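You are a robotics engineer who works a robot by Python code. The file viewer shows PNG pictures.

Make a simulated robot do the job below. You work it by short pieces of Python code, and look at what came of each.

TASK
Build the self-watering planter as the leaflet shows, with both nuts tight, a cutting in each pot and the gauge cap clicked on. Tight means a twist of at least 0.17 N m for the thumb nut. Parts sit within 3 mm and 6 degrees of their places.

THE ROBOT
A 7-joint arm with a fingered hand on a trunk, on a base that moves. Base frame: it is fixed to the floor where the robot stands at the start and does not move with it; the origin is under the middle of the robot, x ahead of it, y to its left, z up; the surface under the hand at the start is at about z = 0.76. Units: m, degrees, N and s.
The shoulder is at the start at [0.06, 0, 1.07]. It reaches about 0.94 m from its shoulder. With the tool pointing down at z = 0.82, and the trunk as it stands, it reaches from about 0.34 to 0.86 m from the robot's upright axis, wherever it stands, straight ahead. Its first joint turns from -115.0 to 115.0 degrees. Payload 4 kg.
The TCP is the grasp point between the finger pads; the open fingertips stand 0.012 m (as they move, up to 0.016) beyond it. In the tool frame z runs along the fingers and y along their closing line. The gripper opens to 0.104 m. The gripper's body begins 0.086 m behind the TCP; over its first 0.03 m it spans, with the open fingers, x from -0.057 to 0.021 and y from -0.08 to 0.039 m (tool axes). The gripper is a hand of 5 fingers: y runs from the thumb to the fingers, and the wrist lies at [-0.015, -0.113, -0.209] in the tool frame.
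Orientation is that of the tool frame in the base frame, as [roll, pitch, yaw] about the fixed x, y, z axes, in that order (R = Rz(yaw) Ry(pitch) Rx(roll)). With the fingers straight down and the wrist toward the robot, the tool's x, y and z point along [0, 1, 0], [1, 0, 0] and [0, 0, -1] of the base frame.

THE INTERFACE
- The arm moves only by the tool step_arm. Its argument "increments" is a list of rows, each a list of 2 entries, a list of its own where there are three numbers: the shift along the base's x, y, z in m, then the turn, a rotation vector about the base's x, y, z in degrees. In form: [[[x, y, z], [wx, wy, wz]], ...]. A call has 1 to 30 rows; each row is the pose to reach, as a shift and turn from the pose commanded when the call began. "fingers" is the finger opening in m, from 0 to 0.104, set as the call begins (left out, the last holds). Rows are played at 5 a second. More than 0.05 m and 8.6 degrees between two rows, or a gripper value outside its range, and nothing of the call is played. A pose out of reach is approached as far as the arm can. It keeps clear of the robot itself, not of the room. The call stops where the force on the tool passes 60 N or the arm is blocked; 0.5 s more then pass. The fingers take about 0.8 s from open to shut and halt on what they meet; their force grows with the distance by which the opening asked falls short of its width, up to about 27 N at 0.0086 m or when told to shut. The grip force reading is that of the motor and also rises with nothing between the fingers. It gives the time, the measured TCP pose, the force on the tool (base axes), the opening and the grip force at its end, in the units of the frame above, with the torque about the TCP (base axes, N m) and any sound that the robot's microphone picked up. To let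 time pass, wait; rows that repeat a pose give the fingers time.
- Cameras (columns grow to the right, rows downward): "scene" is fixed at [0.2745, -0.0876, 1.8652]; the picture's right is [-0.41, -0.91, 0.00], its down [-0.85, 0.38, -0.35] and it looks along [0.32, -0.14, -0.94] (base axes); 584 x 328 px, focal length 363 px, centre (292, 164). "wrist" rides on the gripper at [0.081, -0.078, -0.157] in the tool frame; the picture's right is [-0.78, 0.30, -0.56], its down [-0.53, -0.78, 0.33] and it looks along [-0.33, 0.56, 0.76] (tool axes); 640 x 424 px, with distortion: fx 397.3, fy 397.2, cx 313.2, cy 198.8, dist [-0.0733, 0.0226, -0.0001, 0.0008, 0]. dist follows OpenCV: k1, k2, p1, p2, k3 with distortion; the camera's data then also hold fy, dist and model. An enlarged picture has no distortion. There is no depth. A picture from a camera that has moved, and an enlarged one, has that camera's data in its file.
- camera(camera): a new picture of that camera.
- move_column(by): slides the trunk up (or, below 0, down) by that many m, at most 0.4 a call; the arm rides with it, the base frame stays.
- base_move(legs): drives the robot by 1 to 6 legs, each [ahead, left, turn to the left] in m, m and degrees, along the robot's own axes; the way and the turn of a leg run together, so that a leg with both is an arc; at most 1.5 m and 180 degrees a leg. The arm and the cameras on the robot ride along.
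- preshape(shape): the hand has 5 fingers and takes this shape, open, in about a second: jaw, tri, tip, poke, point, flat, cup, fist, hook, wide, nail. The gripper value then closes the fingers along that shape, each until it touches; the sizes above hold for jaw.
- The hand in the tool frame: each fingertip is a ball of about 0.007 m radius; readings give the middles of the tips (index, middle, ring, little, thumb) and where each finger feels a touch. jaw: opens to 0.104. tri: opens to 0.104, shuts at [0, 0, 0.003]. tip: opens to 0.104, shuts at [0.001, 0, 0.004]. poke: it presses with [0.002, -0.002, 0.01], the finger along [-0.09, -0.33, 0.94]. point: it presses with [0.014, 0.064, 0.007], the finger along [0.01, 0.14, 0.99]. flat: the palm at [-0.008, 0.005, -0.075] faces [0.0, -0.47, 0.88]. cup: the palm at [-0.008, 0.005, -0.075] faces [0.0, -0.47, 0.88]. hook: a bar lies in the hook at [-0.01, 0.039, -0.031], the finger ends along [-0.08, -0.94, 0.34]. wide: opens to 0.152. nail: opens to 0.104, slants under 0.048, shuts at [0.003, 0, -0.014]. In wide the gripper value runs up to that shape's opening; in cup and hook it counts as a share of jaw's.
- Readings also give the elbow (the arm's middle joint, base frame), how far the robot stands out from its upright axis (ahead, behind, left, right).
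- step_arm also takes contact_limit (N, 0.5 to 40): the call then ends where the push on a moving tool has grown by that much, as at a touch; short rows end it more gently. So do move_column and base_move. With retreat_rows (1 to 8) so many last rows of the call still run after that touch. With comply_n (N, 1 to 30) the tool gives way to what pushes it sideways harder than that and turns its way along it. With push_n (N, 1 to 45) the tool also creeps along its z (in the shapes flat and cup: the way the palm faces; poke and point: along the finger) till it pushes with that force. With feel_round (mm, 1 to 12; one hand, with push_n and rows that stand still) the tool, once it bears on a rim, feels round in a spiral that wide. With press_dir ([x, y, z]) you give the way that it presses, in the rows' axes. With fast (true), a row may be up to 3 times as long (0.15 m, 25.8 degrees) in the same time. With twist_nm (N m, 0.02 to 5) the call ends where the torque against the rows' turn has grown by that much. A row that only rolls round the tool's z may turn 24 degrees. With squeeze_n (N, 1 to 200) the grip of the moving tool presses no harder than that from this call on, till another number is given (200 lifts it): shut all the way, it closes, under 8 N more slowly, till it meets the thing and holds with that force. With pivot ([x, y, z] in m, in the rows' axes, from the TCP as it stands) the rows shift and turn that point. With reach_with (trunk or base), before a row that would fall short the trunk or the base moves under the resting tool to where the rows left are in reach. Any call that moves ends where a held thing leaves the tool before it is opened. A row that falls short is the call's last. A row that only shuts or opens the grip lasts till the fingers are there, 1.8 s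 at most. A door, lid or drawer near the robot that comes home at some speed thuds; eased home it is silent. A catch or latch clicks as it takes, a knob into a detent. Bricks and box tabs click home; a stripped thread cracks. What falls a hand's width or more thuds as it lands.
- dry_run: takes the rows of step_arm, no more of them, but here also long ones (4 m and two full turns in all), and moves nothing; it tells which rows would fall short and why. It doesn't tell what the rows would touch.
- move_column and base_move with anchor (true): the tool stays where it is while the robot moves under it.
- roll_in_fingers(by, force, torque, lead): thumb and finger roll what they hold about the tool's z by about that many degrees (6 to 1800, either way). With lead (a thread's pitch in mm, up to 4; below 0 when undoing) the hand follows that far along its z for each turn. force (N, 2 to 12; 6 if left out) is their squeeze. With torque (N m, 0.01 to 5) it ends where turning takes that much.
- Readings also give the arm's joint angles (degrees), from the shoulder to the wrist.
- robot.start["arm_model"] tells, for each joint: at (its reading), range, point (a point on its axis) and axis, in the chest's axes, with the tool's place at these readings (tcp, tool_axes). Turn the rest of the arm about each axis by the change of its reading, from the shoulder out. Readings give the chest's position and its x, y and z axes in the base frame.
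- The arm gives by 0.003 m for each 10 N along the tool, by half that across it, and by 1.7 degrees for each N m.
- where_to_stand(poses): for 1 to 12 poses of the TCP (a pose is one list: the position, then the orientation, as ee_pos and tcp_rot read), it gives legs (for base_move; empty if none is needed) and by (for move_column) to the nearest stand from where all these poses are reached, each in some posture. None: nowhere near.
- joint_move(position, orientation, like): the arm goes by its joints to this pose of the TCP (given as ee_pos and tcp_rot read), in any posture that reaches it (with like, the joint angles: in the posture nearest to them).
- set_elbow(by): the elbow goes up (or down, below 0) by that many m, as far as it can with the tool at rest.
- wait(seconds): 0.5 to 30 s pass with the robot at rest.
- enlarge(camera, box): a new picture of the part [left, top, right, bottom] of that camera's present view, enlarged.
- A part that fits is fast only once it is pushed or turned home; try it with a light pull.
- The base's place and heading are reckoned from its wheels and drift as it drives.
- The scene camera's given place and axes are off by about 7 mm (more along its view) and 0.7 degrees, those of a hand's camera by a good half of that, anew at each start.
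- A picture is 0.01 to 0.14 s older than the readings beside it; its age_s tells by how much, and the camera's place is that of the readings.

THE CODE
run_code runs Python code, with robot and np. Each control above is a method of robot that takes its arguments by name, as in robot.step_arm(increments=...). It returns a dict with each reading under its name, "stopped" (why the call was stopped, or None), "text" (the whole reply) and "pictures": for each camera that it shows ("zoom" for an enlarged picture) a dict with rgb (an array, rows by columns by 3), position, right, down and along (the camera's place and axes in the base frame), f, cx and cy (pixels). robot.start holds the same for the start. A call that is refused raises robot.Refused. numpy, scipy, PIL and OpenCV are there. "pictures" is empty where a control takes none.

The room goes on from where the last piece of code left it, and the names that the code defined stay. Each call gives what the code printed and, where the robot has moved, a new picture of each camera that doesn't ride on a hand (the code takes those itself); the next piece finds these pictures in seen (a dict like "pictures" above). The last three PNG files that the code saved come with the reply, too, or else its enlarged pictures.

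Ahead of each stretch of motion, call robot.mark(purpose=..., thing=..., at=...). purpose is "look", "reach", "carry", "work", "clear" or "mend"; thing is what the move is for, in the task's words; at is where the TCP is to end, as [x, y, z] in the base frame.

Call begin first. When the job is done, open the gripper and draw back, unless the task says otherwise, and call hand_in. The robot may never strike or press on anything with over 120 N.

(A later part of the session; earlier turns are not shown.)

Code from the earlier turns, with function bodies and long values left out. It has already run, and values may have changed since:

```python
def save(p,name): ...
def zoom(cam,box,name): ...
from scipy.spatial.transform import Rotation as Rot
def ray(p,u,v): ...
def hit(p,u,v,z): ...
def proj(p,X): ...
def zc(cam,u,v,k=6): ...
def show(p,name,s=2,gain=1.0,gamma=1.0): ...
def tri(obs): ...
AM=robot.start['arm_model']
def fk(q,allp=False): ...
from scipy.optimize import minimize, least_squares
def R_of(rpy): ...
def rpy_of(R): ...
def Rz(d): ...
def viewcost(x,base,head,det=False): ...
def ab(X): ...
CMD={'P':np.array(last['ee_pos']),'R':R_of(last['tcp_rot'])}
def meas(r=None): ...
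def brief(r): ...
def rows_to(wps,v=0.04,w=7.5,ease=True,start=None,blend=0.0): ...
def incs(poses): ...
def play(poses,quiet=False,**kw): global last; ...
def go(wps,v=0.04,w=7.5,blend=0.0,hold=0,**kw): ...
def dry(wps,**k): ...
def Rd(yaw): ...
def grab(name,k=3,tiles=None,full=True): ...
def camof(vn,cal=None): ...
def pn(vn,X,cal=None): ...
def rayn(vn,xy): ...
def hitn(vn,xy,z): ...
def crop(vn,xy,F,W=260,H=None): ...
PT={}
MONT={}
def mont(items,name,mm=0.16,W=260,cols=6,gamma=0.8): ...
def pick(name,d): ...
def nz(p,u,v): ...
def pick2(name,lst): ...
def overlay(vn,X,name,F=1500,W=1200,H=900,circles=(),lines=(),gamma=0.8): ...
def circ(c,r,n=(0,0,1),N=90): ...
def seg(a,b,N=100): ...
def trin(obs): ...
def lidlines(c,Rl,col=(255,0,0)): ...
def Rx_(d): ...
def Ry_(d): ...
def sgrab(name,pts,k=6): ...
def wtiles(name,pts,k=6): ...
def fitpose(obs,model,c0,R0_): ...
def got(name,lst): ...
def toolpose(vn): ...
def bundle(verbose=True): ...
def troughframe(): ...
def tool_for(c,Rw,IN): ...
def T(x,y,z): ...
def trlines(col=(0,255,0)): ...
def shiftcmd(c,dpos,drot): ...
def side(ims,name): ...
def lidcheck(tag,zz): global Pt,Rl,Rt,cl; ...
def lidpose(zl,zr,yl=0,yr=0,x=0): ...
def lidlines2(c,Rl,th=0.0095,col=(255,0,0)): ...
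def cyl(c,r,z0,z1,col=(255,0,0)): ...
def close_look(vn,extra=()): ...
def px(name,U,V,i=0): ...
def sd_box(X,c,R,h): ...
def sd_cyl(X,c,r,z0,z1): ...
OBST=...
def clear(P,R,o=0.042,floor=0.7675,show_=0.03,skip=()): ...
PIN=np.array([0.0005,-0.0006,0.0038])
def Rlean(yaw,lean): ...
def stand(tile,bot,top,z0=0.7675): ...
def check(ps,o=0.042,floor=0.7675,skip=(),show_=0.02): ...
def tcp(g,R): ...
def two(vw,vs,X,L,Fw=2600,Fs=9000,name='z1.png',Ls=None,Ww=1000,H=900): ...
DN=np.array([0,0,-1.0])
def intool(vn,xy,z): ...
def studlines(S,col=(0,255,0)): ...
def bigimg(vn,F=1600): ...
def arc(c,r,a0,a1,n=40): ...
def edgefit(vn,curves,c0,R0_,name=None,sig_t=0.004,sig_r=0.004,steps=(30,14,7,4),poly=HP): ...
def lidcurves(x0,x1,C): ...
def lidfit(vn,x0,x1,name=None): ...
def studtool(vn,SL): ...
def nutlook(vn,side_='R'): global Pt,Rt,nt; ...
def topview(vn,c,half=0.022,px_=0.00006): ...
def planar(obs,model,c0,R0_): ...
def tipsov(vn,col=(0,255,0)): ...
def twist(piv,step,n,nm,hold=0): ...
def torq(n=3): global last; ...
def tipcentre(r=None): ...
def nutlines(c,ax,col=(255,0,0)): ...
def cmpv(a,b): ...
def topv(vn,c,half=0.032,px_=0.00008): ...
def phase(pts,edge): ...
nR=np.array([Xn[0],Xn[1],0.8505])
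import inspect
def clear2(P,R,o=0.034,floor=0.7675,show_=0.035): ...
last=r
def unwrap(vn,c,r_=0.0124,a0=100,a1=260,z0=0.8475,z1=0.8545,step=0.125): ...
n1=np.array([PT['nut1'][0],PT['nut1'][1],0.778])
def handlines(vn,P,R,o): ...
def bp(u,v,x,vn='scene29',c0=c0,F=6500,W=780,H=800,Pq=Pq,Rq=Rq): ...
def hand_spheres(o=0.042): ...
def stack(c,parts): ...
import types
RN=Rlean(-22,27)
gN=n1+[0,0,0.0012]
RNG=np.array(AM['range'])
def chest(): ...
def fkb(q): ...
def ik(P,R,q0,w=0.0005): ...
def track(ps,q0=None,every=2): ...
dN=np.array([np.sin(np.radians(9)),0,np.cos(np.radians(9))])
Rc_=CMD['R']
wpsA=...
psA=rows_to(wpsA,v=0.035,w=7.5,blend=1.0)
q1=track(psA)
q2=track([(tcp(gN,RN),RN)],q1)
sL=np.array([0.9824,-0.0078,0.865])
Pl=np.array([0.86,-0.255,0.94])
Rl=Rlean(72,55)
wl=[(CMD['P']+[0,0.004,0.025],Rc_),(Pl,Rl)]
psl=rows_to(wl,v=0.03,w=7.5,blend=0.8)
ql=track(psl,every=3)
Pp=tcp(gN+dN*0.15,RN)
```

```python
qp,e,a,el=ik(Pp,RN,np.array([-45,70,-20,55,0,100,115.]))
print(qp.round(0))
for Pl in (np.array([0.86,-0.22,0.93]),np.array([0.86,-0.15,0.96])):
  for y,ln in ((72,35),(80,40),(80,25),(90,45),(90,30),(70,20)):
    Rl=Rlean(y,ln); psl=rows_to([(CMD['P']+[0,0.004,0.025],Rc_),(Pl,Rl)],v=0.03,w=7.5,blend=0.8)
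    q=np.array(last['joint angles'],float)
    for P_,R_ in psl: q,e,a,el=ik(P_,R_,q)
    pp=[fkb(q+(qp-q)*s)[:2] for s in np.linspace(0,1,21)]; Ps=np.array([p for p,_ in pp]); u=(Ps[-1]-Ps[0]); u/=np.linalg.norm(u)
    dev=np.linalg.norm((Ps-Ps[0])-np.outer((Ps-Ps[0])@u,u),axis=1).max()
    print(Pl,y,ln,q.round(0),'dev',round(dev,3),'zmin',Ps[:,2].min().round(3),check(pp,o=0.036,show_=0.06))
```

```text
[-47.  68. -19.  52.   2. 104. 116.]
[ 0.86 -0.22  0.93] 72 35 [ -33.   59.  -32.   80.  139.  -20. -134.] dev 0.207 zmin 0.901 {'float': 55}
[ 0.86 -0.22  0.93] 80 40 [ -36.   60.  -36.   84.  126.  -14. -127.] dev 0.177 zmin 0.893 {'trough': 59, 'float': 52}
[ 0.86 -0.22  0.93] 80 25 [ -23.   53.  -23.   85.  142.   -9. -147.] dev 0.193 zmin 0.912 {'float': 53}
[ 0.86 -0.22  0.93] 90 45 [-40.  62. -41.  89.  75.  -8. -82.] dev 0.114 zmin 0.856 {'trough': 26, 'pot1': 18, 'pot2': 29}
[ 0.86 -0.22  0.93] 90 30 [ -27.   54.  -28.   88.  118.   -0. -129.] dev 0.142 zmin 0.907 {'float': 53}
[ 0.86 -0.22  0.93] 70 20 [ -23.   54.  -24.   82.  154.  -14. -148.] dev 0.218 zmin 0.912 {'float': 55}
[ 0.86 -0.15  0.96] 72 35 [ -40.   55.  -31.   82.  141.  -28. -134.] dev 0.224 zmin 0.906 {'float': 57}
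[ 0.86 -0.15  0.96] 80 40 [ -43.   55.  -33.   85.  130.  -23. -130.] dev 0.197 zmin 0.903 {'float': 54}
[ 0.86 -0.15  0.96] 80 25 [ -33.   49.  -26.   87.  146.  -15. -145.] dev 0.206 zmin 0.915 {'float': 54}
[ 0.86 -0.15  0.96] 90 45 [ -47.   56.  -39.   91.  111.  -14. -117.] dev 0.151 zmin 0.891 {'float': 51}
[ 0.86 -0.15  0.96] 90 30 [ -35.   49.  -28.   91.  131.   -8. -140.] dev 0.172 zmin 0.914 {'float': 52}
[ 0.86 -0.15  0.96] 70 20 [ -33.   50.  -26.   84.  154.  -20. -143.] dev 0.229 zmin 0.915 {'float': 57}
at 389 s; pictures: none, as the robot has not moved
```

```python
Pl=np.array([0.86,-0.22,0.935]); Rl=Rlean(92,32)
robot.mark(purpose='clear',thing='thumb nut',at=Pl.tolist())
psl=[(CMD['P'],CMD['R'])]+rows_to([(CMD['P']+[0,0.004,0.022],Rc_),(Pl,Rl)],v=0.028,w=7.0,blend=0.8)
print(check(psl[2:],o=0.036,show_=0.03))
r=play(psl,fingers=0.036,squeeze_n=8)
q=np.array(r['joint angles'],float); print(r['elbow'])
def jsim(q,qp):
    pp=[fkb(q+(qp-q)*s)[:2] for s in np.linspace(0,1,31)]; Ps=np.array([p for p,_ in pp]); u=(Ps[-1]-Ps[0]); u/=np.linalg.norm(u)
    dev=np.linalg.norm((Ps-Ps[0])-np.outer((Ps-Ps[0])@u,u),axis=1).max(); S,r_=hand_spheres(0.036)
    bmax=max(((p+S@R_.T)[:,:2]@[0.324,0.946]+r_).max() for p,R_ in pp)
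    print('dev',round(dev,3),'zmin',Ps[:,2].min().round(3),'bmax',round(bmax,3),check(pp,o=0.036,show_=0.06))
qp,e,a,el=ik(Pp,RN,np.array([-45,70,-20,55,0,100,115.])); print(qp.round(0)); jsim(q,qp)
sgrab('scene33',[nR,n1,PT['pot2'],PT['pot3']])
```

```text
{}
time_s=392.3 | stopped=None | ee_pos=[0.8606, -0.2188, 0.9342] | tcp_rot=[-180.0, 31.8, 91.9] | contact_force=[-0.3, -0.3, -0.1] | wrist_torque=[0.01, 0.01, 0.01] | grip_width=0.0376 | grip_force=0.0 | joint angles=[-32.5, 56.1, -36.6, 89.0, 108.0, 4.5, -116.7] {"joints allow a turn about the tool's z of": [150.0, 0.0]}
[0.5336, 0.0396, 1.349]
[-47.  68. -19.  52.   2. 104. 116.]
dev 0.12 zmin 0.899 bmax 0.498 {'trough': 58, 'float': 52}
at 392 s; pictures: scene, 1192_zoom.png, 1193_zoom.png, 1194_zoom.png
```

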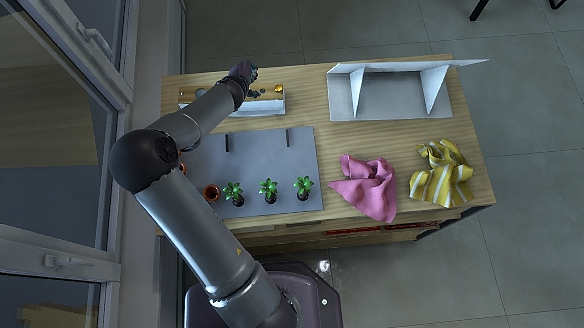

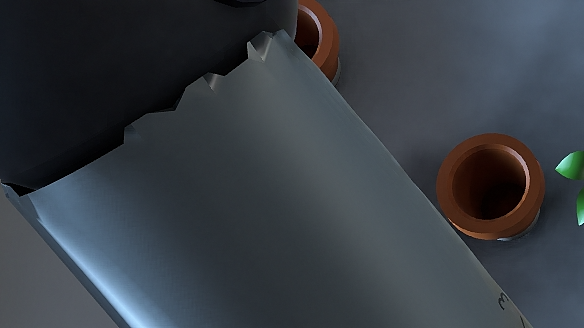

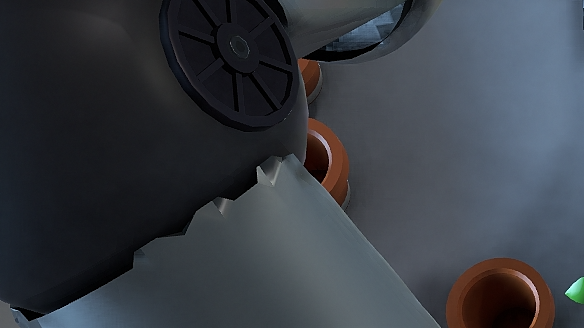

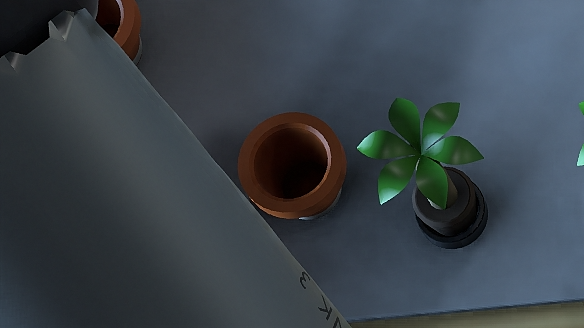

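```python
robot.mark(purpose='reach',thing='thumb nut',at=tcp(gN,RN).round(4).tolist())
r=robot.joint_move(position=Pp.tolist(),orientation=list(map(float,rpy_of(RN))),like=qp.tolist()); last=r; brief(r)
CMD['P'],CMD['R']=(Pp.copy(),RN.copy()) if not r['stopped'] else meas(r)
Pt,Rt=close_look('a1',[n1,PT['pot2'],PT['float'],PT['tube']]); sgrab('scene34',[n1])
def partlines():
    L=[]
    for k,r_ in (('float',0.006),('tube',0.009),('pot2',0.026),('cap',0.013),('nut1',0.0124),('pot1',0.026),('pot3',0.026)): L+=[(circ(PT[k],r_),(255,0,0))]
    return L
overlay('a1',n1+[0,0,0.03],'z1.png',F=1500,W=1400,H=1100,lines=partlines())
```

```text
time_s=397.4 | stopped=None | ee_pos=[0.7287, 0.1103, 0.9291] | tcp_rot=[179.7, 27.1, -22.3] | contact_force=[0.6, -0.4, 0.5] | wrist_torque=[0.05, -0.04, 0.03] | grip_width=0.0376 | grip_force=0.0 | joint angles=[-47.3, 68.6, -20.5, 51.4, 2.6, 103.8, 115.7]
at 397 s; pictures: scene, z1.png
```

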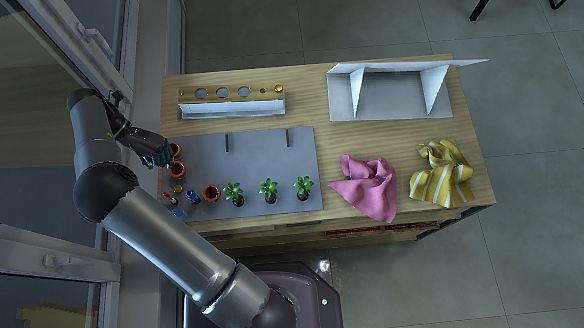

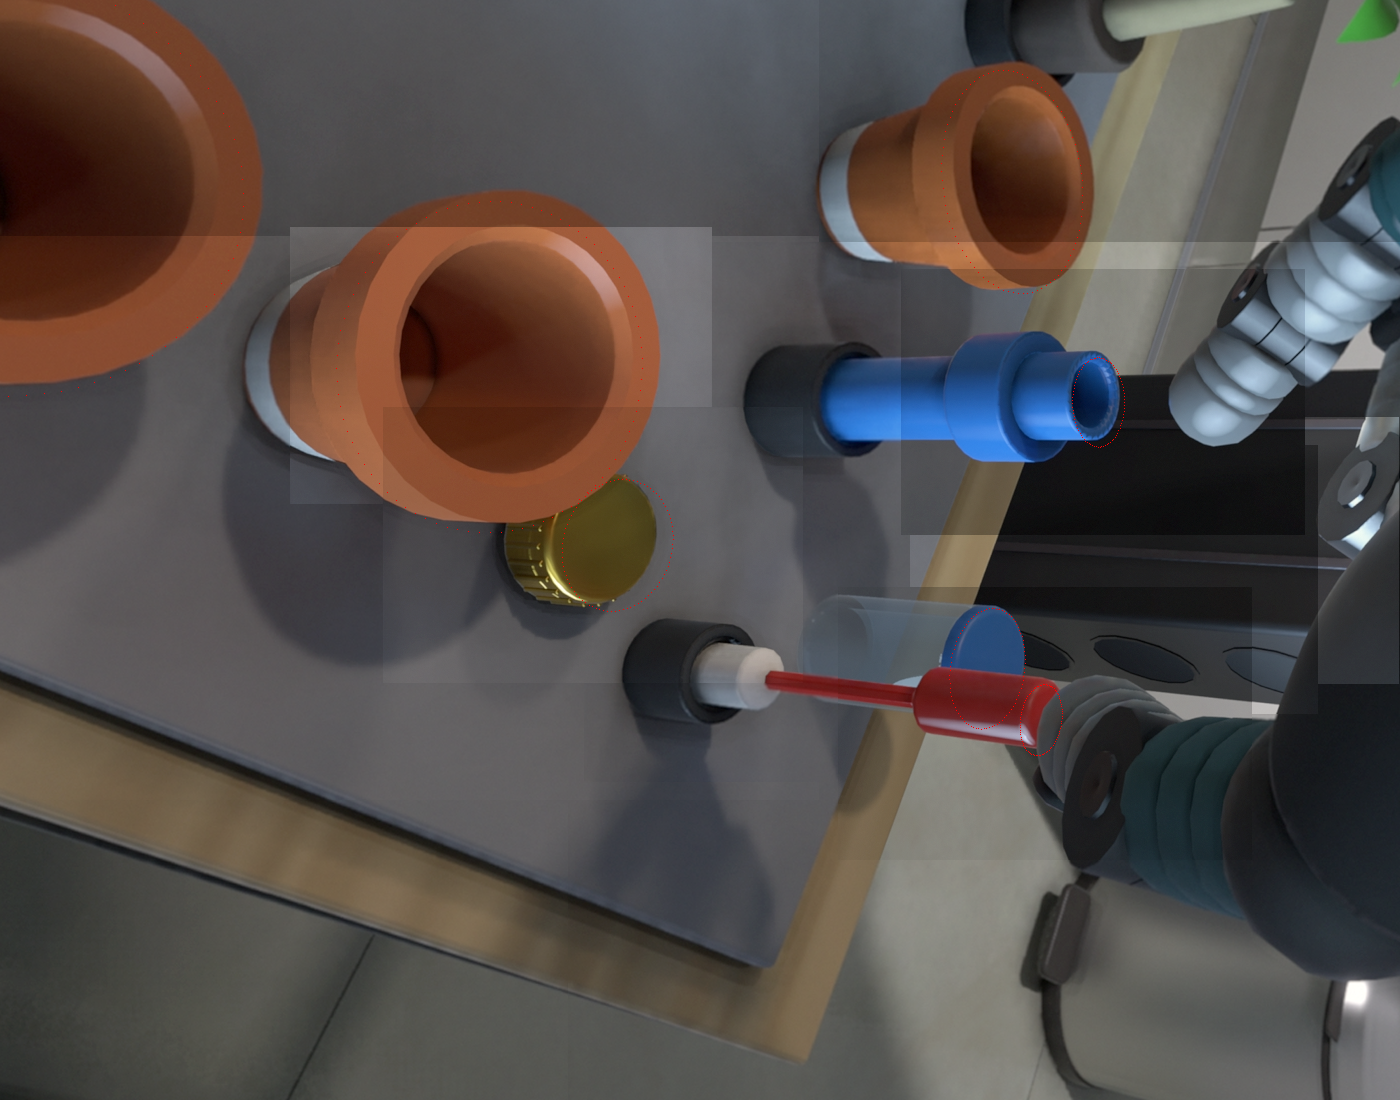

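```python
sgrab('scene34',[n1,PT['pot1'],PT['pot3'],PT['cap'],PT['c1'],PT['c2'],PT['c3']])
MONT['a1z']=MONT['z1.png']
overlay('scene34',n1+[0.0,-0.02,0.03],'z2.png',F=5000,W=1300,H=1200,lines=partlines())
```

```text
at 397 s; pictures: z2.png
```

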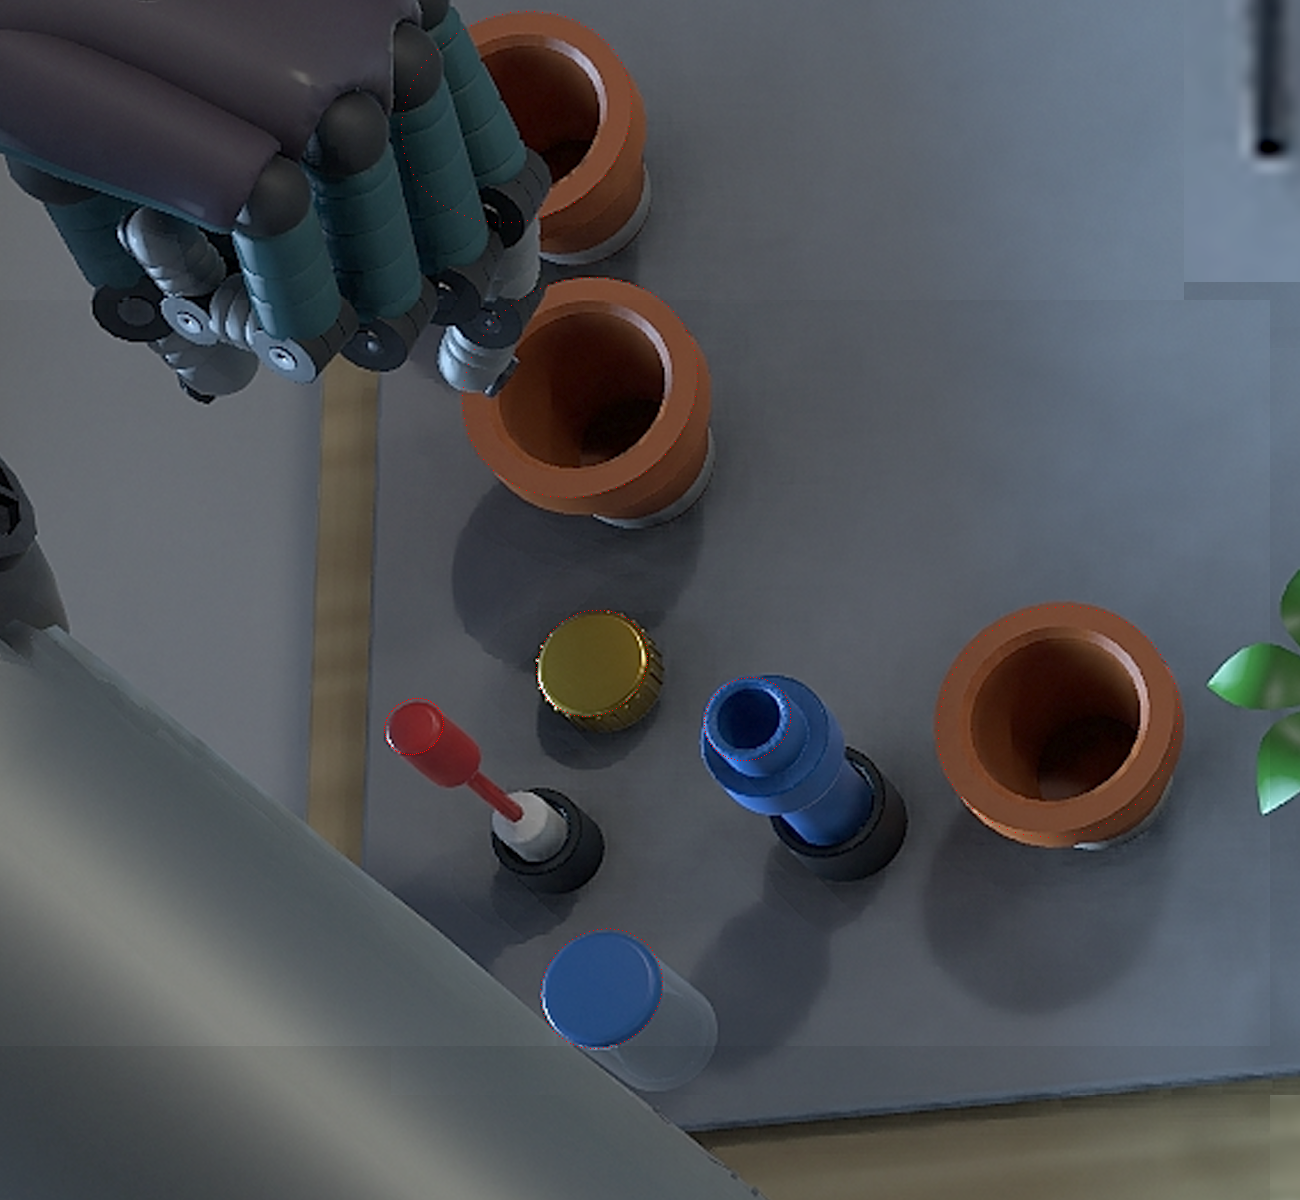

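```python
def bbox(name,c,r_,i=0,ax=(0,0,1)):
    vn,n0,xy,F,cx,cy=MONT[name][i]; q=(pn(vn,circ(c,r_,np.array(ax,float)))-xy)*F+[cx,cy]; return np.array([q[:,0].min(),q[:,0].max(),q[:,1].min(),q[:,1].max()])
def fitc(c0,r0,obs,fixr=False,pri=None):
    def f(x):
        out=[]
        for name,i,b in obs:
            b=np.array(b,float); vn=MONT[name][i][0]; sc_=np.linalg.norm(camof(vn)[0]-x[:3])/MONT[name][i][3]*1000
            out+=list(np.nan_to_num((bbox(name,x[:3],x[3],i)-b)*sc_))
        out.append((x[3]-r0)*(1e4 if fixr else 100))
        if pri is not None: out+=list((x[:3]-c0)*np.array(pri))
        return out
    s=least_squares(f,np.r_[c0,r0],x_scale=0.001); print(s.x.round(4),'res mm',np.round(s.fun,1)); return s.x
nan=np.nan
F1={}
for k,r0,bw,bs in [('pot2',0.026,(358,660,190,522),(463,697,278,499)),('pot3',0.026,(953,1093,62,290),(935,1171,602,830)),('nut1',0.0118,(546,657,nan,602),(539,647,611,715)),
                   ('tube',0.009,(1073,1120,352,441),(705,792,676,761)),('cap',0.0128,(940,1024,606,nan),(543,662,931,1048)),('float',0.0058,(1018,1060,678,745),(388,444,700,755)),('pot1',0.026,(nan,262,nan,383),(nan,633,12,nan))]:
    print(k,end=' '); F1[k]=fitc(PT[k],r0,[('a1z',0,bw),('z2.png',0,bs)],fixr=(k=='pot1'))
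```

```text
pot2 [0.7545 0.0877 0.8179 0.026 ] res mm [ 0.1  0.1  1.   0.9  0.6  0.9 -0.5 -0.7 -0. ]
pot3 [0.6411 0.016  0.8187 0.0258] res mm [ 0.   0.   1.2  0.1  0.1  0.8 -0.7 -0.3 -0. ]
nut1 [0.7062 0.1107 0.7823 0.012 ] res mm [ 0.3 -0.3  0.   1.1  0.6  0.4 -0.1 -0.5  0. ]
tube [0.6527 0.0713 0.8551 0.009 ] res mm [-0.4  0.6  0.6  0.6  0.5  0.4 -0.1 -0.6 -0. ]
cap [0.6237 0.1254 0.8117 0.0131] res mm [ 0.9 -0.9  0.5  0.  -0.3  0.7 -0.5  0.2  0. ]
float [0.6736 0.133  0.8667 0.0058] res mm [ 0.2 -0.   0.6  0.9  0.6  0.7 -0.2 -0.4 -0. ]
pot1 [0.8231 0.0816 0.8172 0.026 ] res mm [ 0.   0.   0.   0.8  0.   0.8 -0.6  0.  -0.2]
at 397 s; pictures: none, as the robot has not moved
```

```python
for k,x in F1.items(): PT[k]=x[:3].copy()
OBST['float']=stack(PT['float'],[(0.0065,0.841,0.8673),(0.002,0.80,0.842),(0.007,0.76,0.80),(0.0115,0.76,0.785)])
OBST['tube']=stack(PT['tube'],[(0.009,0.76,0.8554),(0.0132,0.826,0.846),(0.0142,0.76,0.785)])
for k in ('pot1','pot2','pot3'): OBST[k]=stack(PT[k],[(0.0262,0.806,0.818),(0.0215,0.785,0.807),(0.02,0.76,0.786)])
gN=np.array([0.7062,0.1103,0.7768])
for ln in (21,23,25,27): R_=Rlean(-22,ln); print(ln,clear(tcp(gN,R_),R_,o=0.037,floor=0.766,skip=('nut1',),show_=0.02))
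RN=Rlean(-22,25)
ps=rows_to([(tcp(gN+dN*0.016,RN),RN)],v=0.018); ps+=[ps[-1]]
print(len(ps),check(ps,o=0.037,floor=0.766))
r=play(ps)
Pt,Rt=close_look('a2',[gN]); sgrab('scene35',[gN])
print(Pt+Rt@PIN)
two('a2','scene35',gN+[0,0,0.008],nutlines(PT['nut1'],DN)+tipsov('a2'),Fw=1900,Fs=6000)
```

```text
21 {'floor': 15, 'pot2': 12, 'float': 8, 'tube': 17}
23 {'floor': 15, 'pot2': 10, 'float': 9, 'tube': 18}
25 {'floor': 15, 'pot2': 9, 'float': 12, 'tube': 19}
27 {'floor': 15, 'pot2': 8, 'float': 14}
10 {'pot2': 13, 'float': 14, 'nut1': 9}
time_s=399.7 | stopped=None | ee_pos=[0.71, 0.1118, 0.7972] | tcp_rot=[179.9, 25.0, -22.2] | contact_force=[-0.3, 0.3, -0.9] | wrist_torque=[0.0, 0.0, 0.0] | grip_width=0.0376 | grip_force=0.1 | joint angles=[-48.3, 80.0, -19.0, 52.6, 5.1, 90.3, 120.4] {"joints allow a turn about the tool's z of": [40.0, -270.0]}
[0.709  0.1122 0.7938]
at 400 s; pictures: scene, z1.png
```

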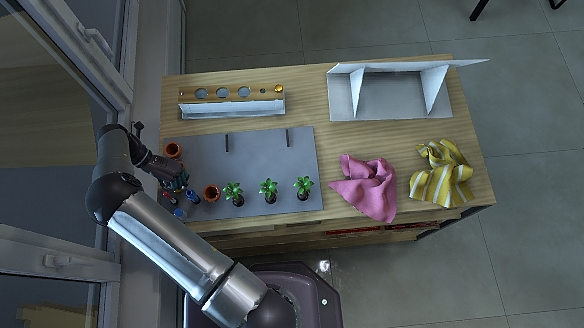

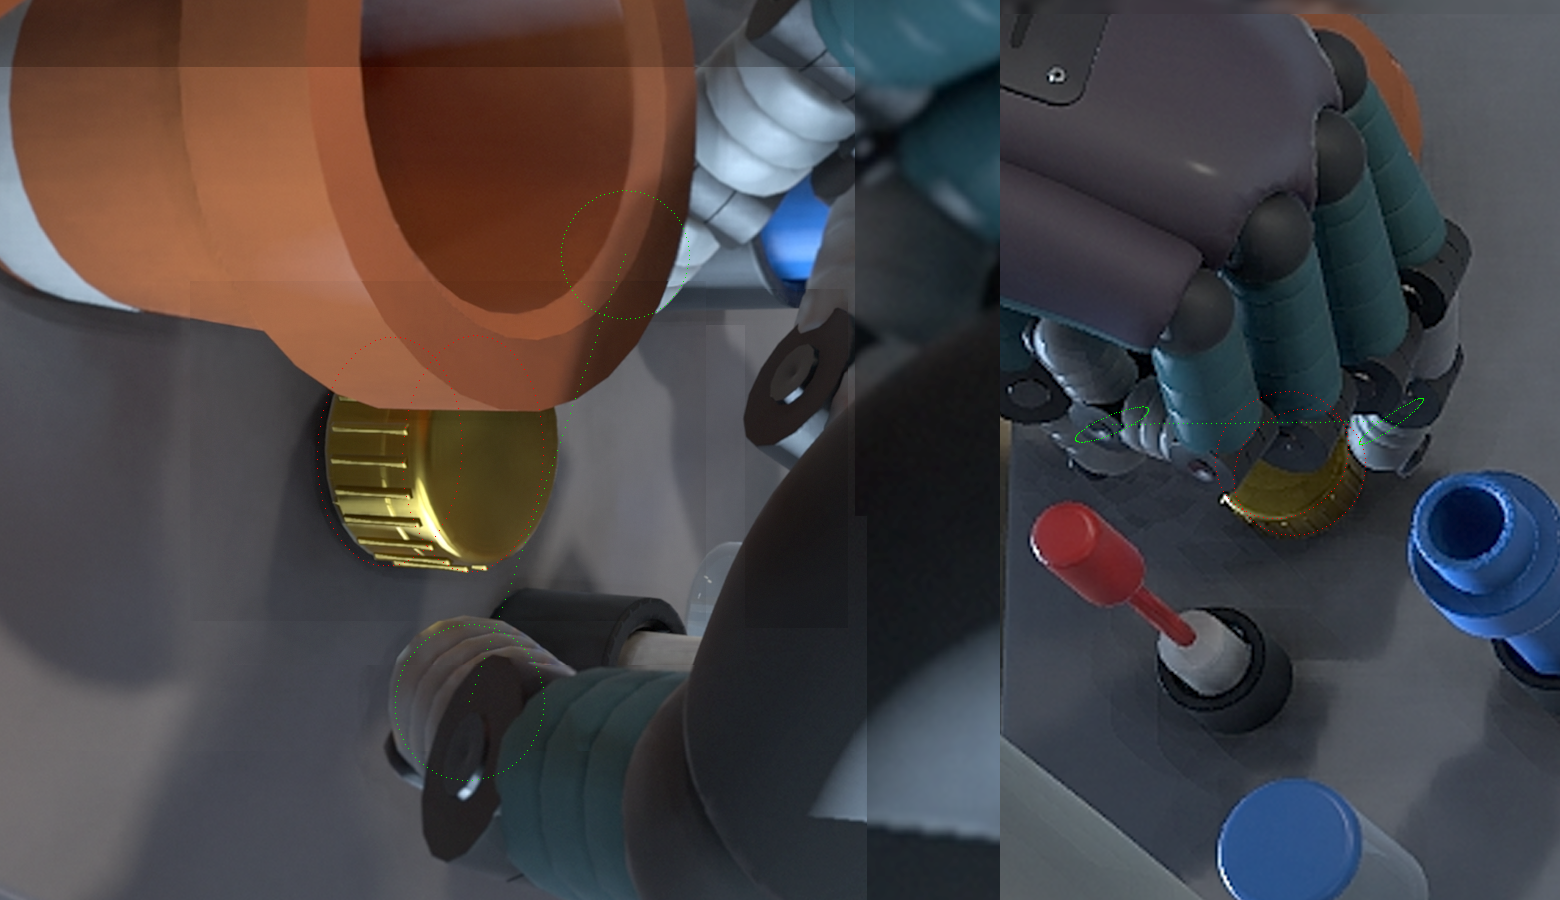

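```python
ps=rows_to([(tcp(gN+[-0.0003,0,0],RN),RN)],v=0.005); ps+=[ps[-1]]
r=play(ps,contact_limit=2.5)
Pt,Rt=close_look('a3',[gN]); sgrab('scene36',[gN])
print(Pt+Rt@PIN)
two('a3','scene36',gN+[0,0,0.004],nutlines(PT['nut1'],DN)+tipsov('a3'),Fw=2200,Fs=6000)
```

```text
time_s=401.1 | stopped=None | ee_pos=[0.7063, 0.1101, 0.7795] | tcp_rot=[179.9, 25.0, -22.2] | contact_force=[0.2, -0.2, 2.2] | wrist_torque=[-0.02, 0.05, -0.01] | grip_width=0.0376 | grip_force=0.1 | joint angles=[-48.2, 81.8, -18.8, 52.0, 5.3, 89.2, 120.8] {'touch': [[0.0036, 0.0274, 0.0119], None, None, None, [0.004, -0.0288, 0.0123]], "joints allow a turn about the tool's z of": [40.0, -270.0]}
[0.7056 0.1121 0.7769]
at 401 s; pictures: scene, z1.png
```

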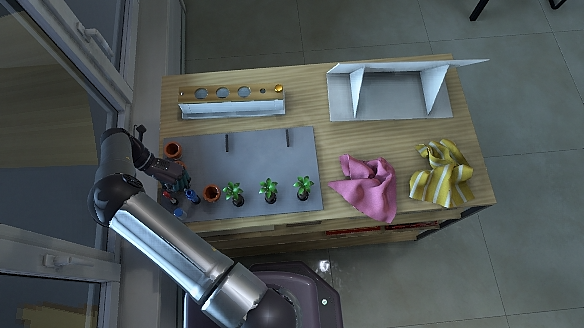

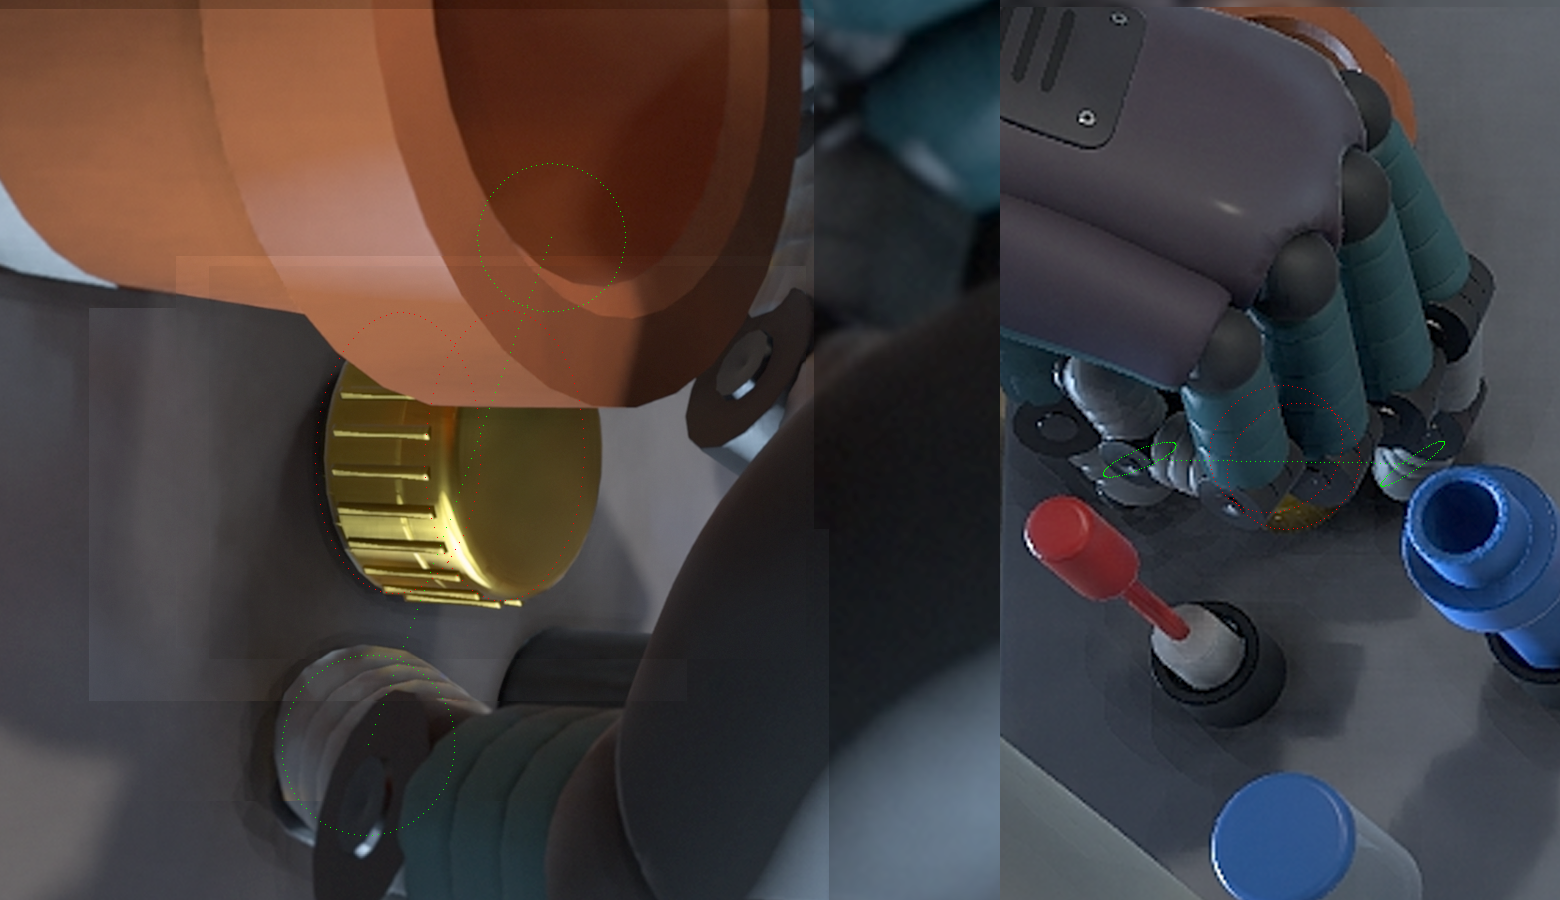

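```python
P1=CMD['P']+[0,0,0.0017]
r=play([(P1,RN)]*4,fingers=0.0,squeeze_n=8)
print(r['fingertips'])
Pt,Rt=close_look('a4',[gN]); sgrab('scene37',[gN])
print(Pt+Rt@PIN)
two('a4','scene37',gN+[0,0,0.004],nutlines(PT['nut1']+[0,0,0.0017],DN)+tipsov('a4'),Fw=2200,Fs=6000)
```

```text
time_s=402.5 | stopped=None | ee_pos=[0.7065, 0.111, 0.7819] | tcp_rot=[179.9, 25.0, -22.2] | contact_force=[-0.5, -0.4, -0.2] | wrist_torque=[0.01, -0.03, 0.01] | grip_width=0.0193 | grip_force=8.1 | joint angles=[-48.3, 81.6, -18.8, 52.2, 5.3, 89.2, 120.8] {'mean force': [0.08, 0.05, -0.17], 'touch': [[0.0015, 0.0122, 0.0022], None, None, None, [-0.0015, -0.0137, 0.003]], "joints allow a turn about the tool's z of": [40.0, -270.0]}
[[0.001, 0.0156, 0.0043], [-0.0094, -0.0041, -0.051], [-0.0249, -0.0063, -0.0592], [-0.0355, -0.0079, -0.0653], [-0.0008, -0.0194, 0.0031]]
[0.7058 0.1098 0.7777]
at 403 s; pictures: scene, z1.png
```

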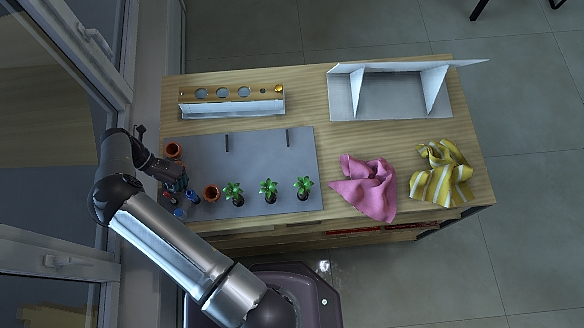

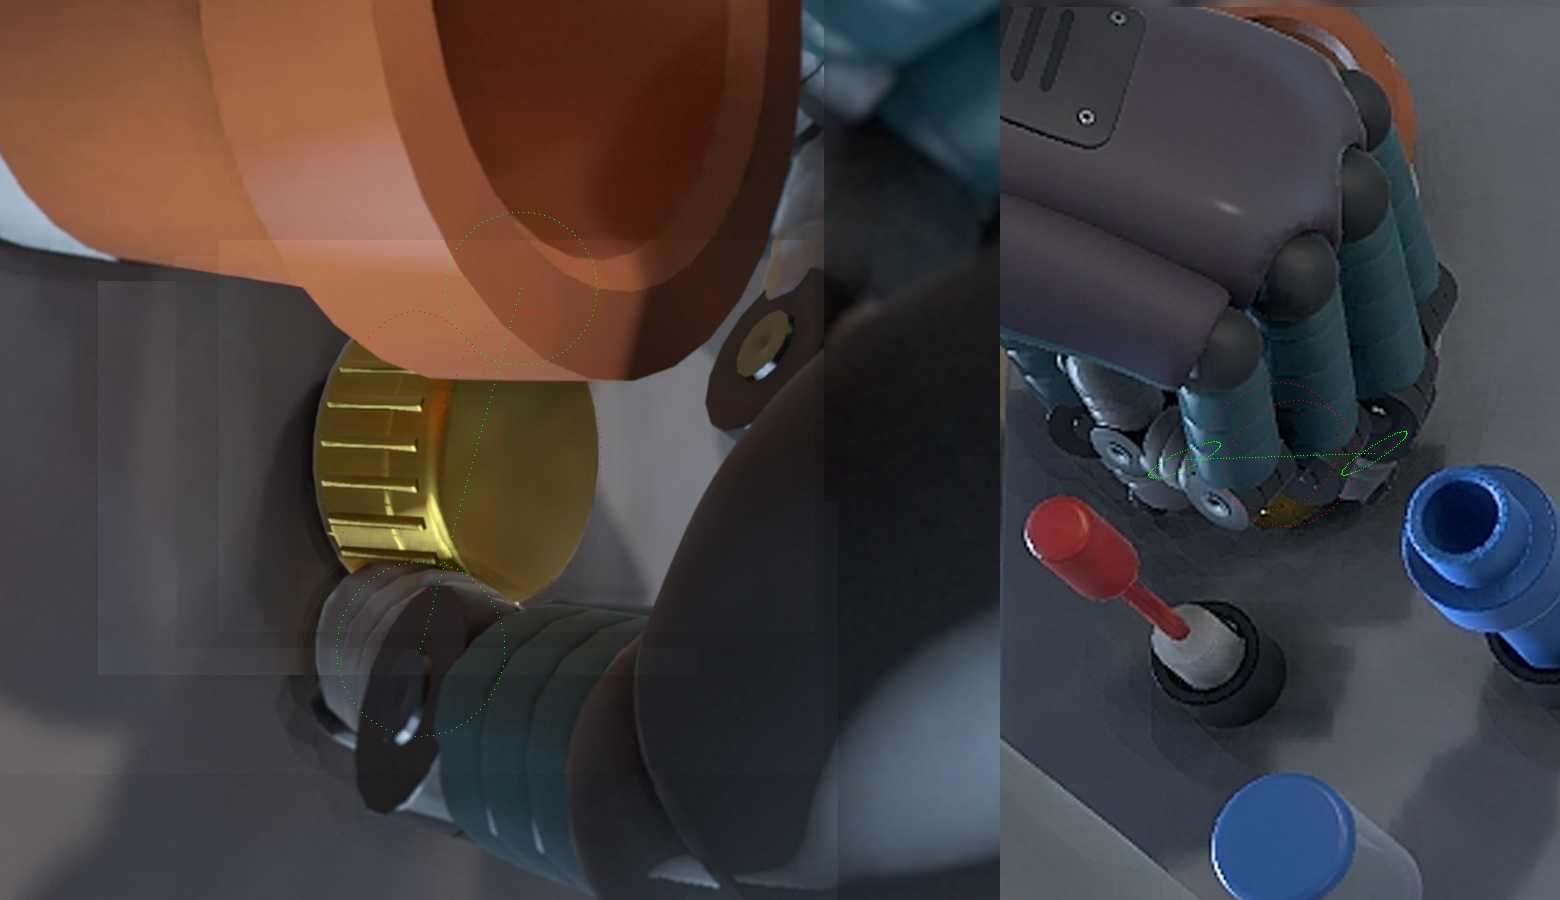

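```python
del OBST['nut1']
sLp=np.array([0.9824,-0.0078,0.8508])
RS=Rlean(95,25)
gH=sLp+[0,0,0.010+0.016]   # boss 16 mm over the stud tip
d5=np.array([0.12,0,1.0])
wps=[(CMD['P']+d5*0.012,RN),(CMD['P']+d5*0.115,RN),(np.array([0.83,0.07,0.925]),Rlean(35,25)),(tcp(gH+[-0.015,0.005,0.03],RS),Rlean(88,25)),(tcp(gH,RS),RS)]
ps=rows_to(wps[:1],v=0.006,ease=False); ps+=rows_to(wps[1:],v=0.025,w=7.5,blend=1.0,start=ps[-1]); ps+=[ps[-1]]
print(len(ps),check(ps,o=0.021,floor=0.766,show_=0.03))
q=track(ps,every=3)
for R_ in (Rd(95),Rd(80),Rlean(108,72),Rlean(86,72)): print(np.round(ik(tcp(sLp,R_),R_,q)[0]))
print(robot.dry_run(increments=incs(ps[-30:]))['text'])
```

```text
26 {'floor': 20, 'pot2': 9, 'float': 12, 'tube': 19, 'trough': 28}
0 [-48.  81. -19.  53.   5.  89. 120.] dq 1.0 err 0 0 elbow [0.56 0.14 1.21]
3 [-48.  79. -19.  54.   5.  90. 120.] dq 1.0 err 0 0 elbow [0.55 0.14 1.22]
6 [-49.  71. -20.  56.   3.  95. 118.] dq 2.0 err 0 0 elbow [0.54 0.14 1.27]
9 [-49.  70. -21.  53.  -6.  95. 106.] dq 5.0 err 0 0 elbow [0.54 0.14 1.27]
12 [-50.  69. -21.  53. -16.  86.  90.] dq 5.0 err 0 0 elbow [0.54 0.15 1.28]
15 [-51.  67. -21.  57. -24.  71.  76.] dq 5.0 err 0 0 elbow [0.53 0.14 1.29]
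18 [-47.  66. -21.  59. -30.  53.  61.] dq 6.0 err 0 0 elbow [0.54 0.13 1.3 ]
21 [-41.  66. -20.  59. -31.  34.  42.] dq 7.0 err 0 0 elbow [0.55 0.1  1.3 ]
24 [-35.  70. -17.  56. -28.  21.  25.] dq 3.0 err 0 0 elbow [0.57 0.06 1.27]
25 [-35.  70. -17.  56. -28.  21.  25.] dq 0.0 err 0 0 elbow [0.57 0.06 1.27]
[-16.  71.   4.  55.   2.  17.  -9.]
[-25.  71.  -8.  55.  -6.  18.  21.]
[-48.  87. -25.  53. -89.  42.  63.]
[-39. 108. -24.   2. -57.  71.  27.]
every row is in reach
fingertips at the last pose, as now bent (base frame): [[0.998, -0.006, 0.876], [0.978, 0.006, 0.93], [0.976, -0.005, 0.945], [0.976, -0.012, 0.955], [0.964, -0.01, 0.878]]
at 403 s; pictures: scene
```

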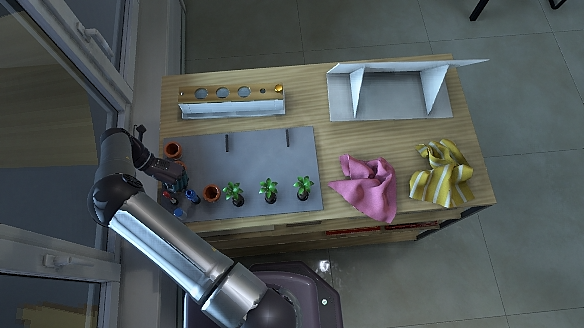

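```python
robot.mark(purpose='carry',thing='thumb nut',at=tcp(sLp+[0,0,0.004],RS).round(4).tolist())
r=play(ps)
print(r['fingertips'])
Pt,Rt=close_look('a5',[sLp]); sgrab('scene38',[sLp,n1])
print(Pt+Rt@PIN)
g=Pt+Rt@PIN
L=nutlines(g+[0,0,0.0065],DN)+cyl(sLp,0.003,0.841,0.8508,(0,255,255))
two('a5','scene38',sLp+[0,0,0.014],L,Fw=2200,Fs=9000)
```

```text
time_s=408.3 | stopped=None | ee_pos=[0.983, -0.0056, 0.8805] | tcp_rot=[-179.9, 24.9, 95.1] | contact_force=[1.0, -1.0, -0.6] | wrist_torque=[0.03, -0.02, 0.0] | grip_width=0.0188 | grip_force=8.1 | joint angles=[-32.1, 69.9, -11.0, 55.6, -38.6, 23.1, 30.7] {'touch': [[0.0014, 0.0104, 0.0029], None, None, None, [-0.0002, -0.0128, 0.0029]], "joints allow a turn about the tool's z of": [60.0, -60.0]}
[[0.001, 0.0156, 0.0043], [-0.0086, -0.0017, -0.0587], [-0.0248, -0.0044, -0.0661], [-0.0371, -0.0054, -0.071], [-0.0008, -0.0194, 0.0031]]
[ 0.9821 -0.0061  0.8766]
at 408 s; pictures: scene, z1.png
```

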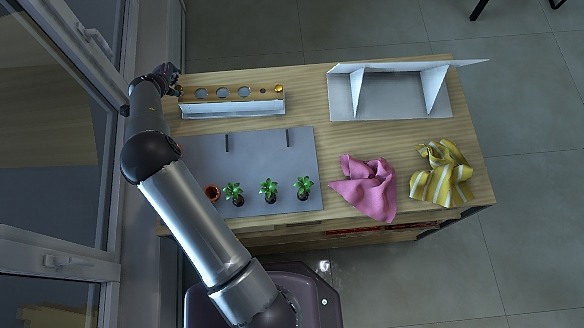

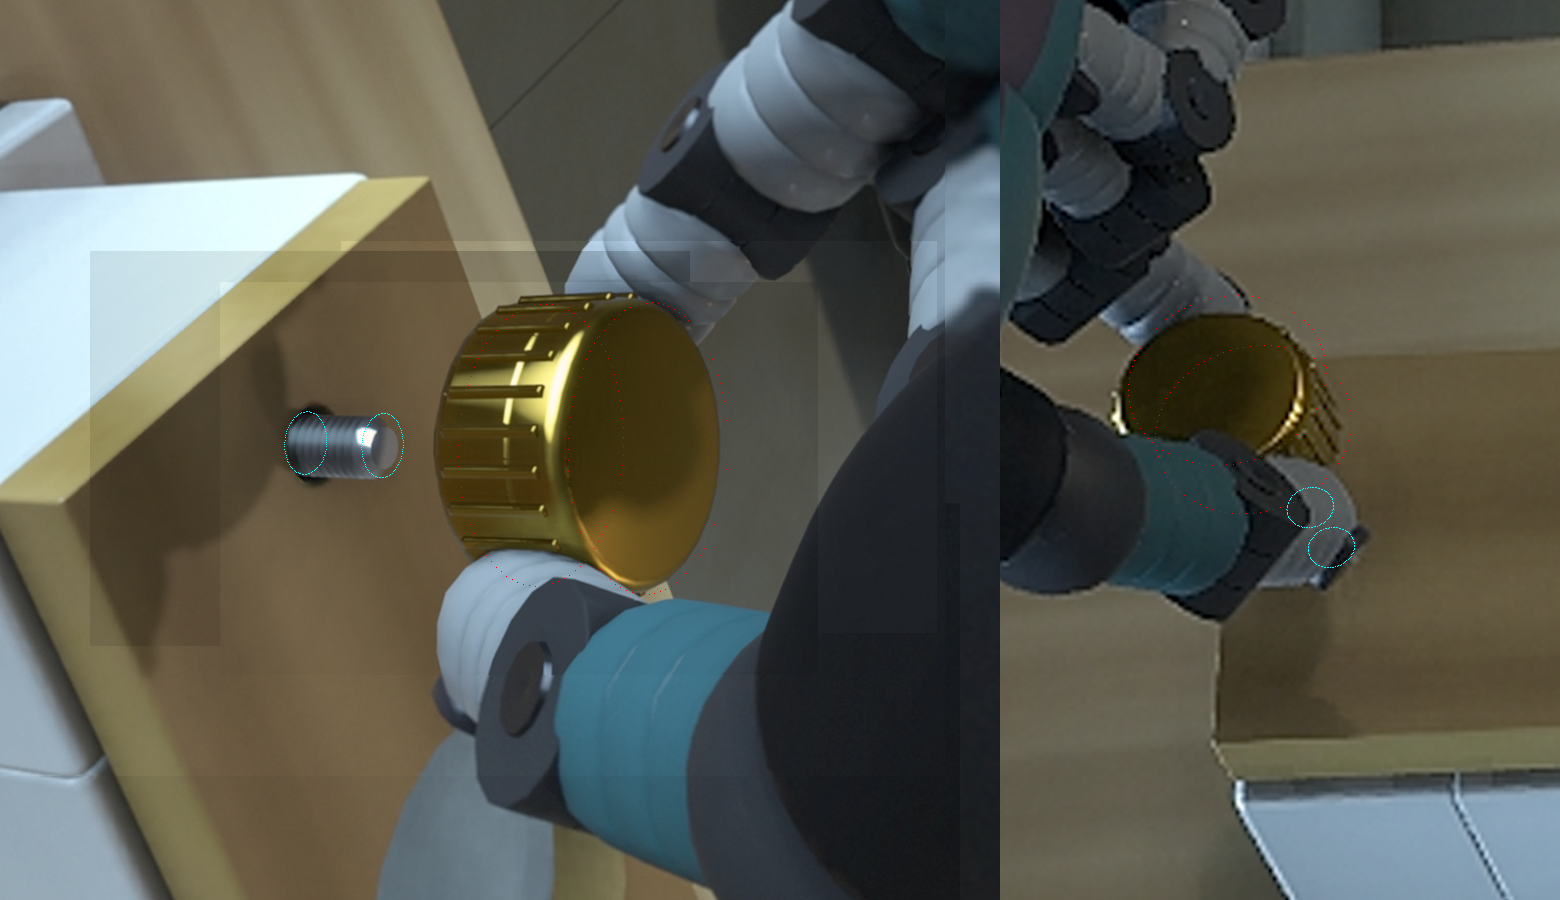

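```python
overlay('a5',g+[0,0,-0.003],'z1.png',F=5200,W=1400,H=1000,gamma=0.6)
overlay('scene38',g+[0,0,0.002],'z2.png',F=26000,W=1000,H=900,gamma=0.55)
```

```text
at 408 s; pictures: z1.png, z2.png
```

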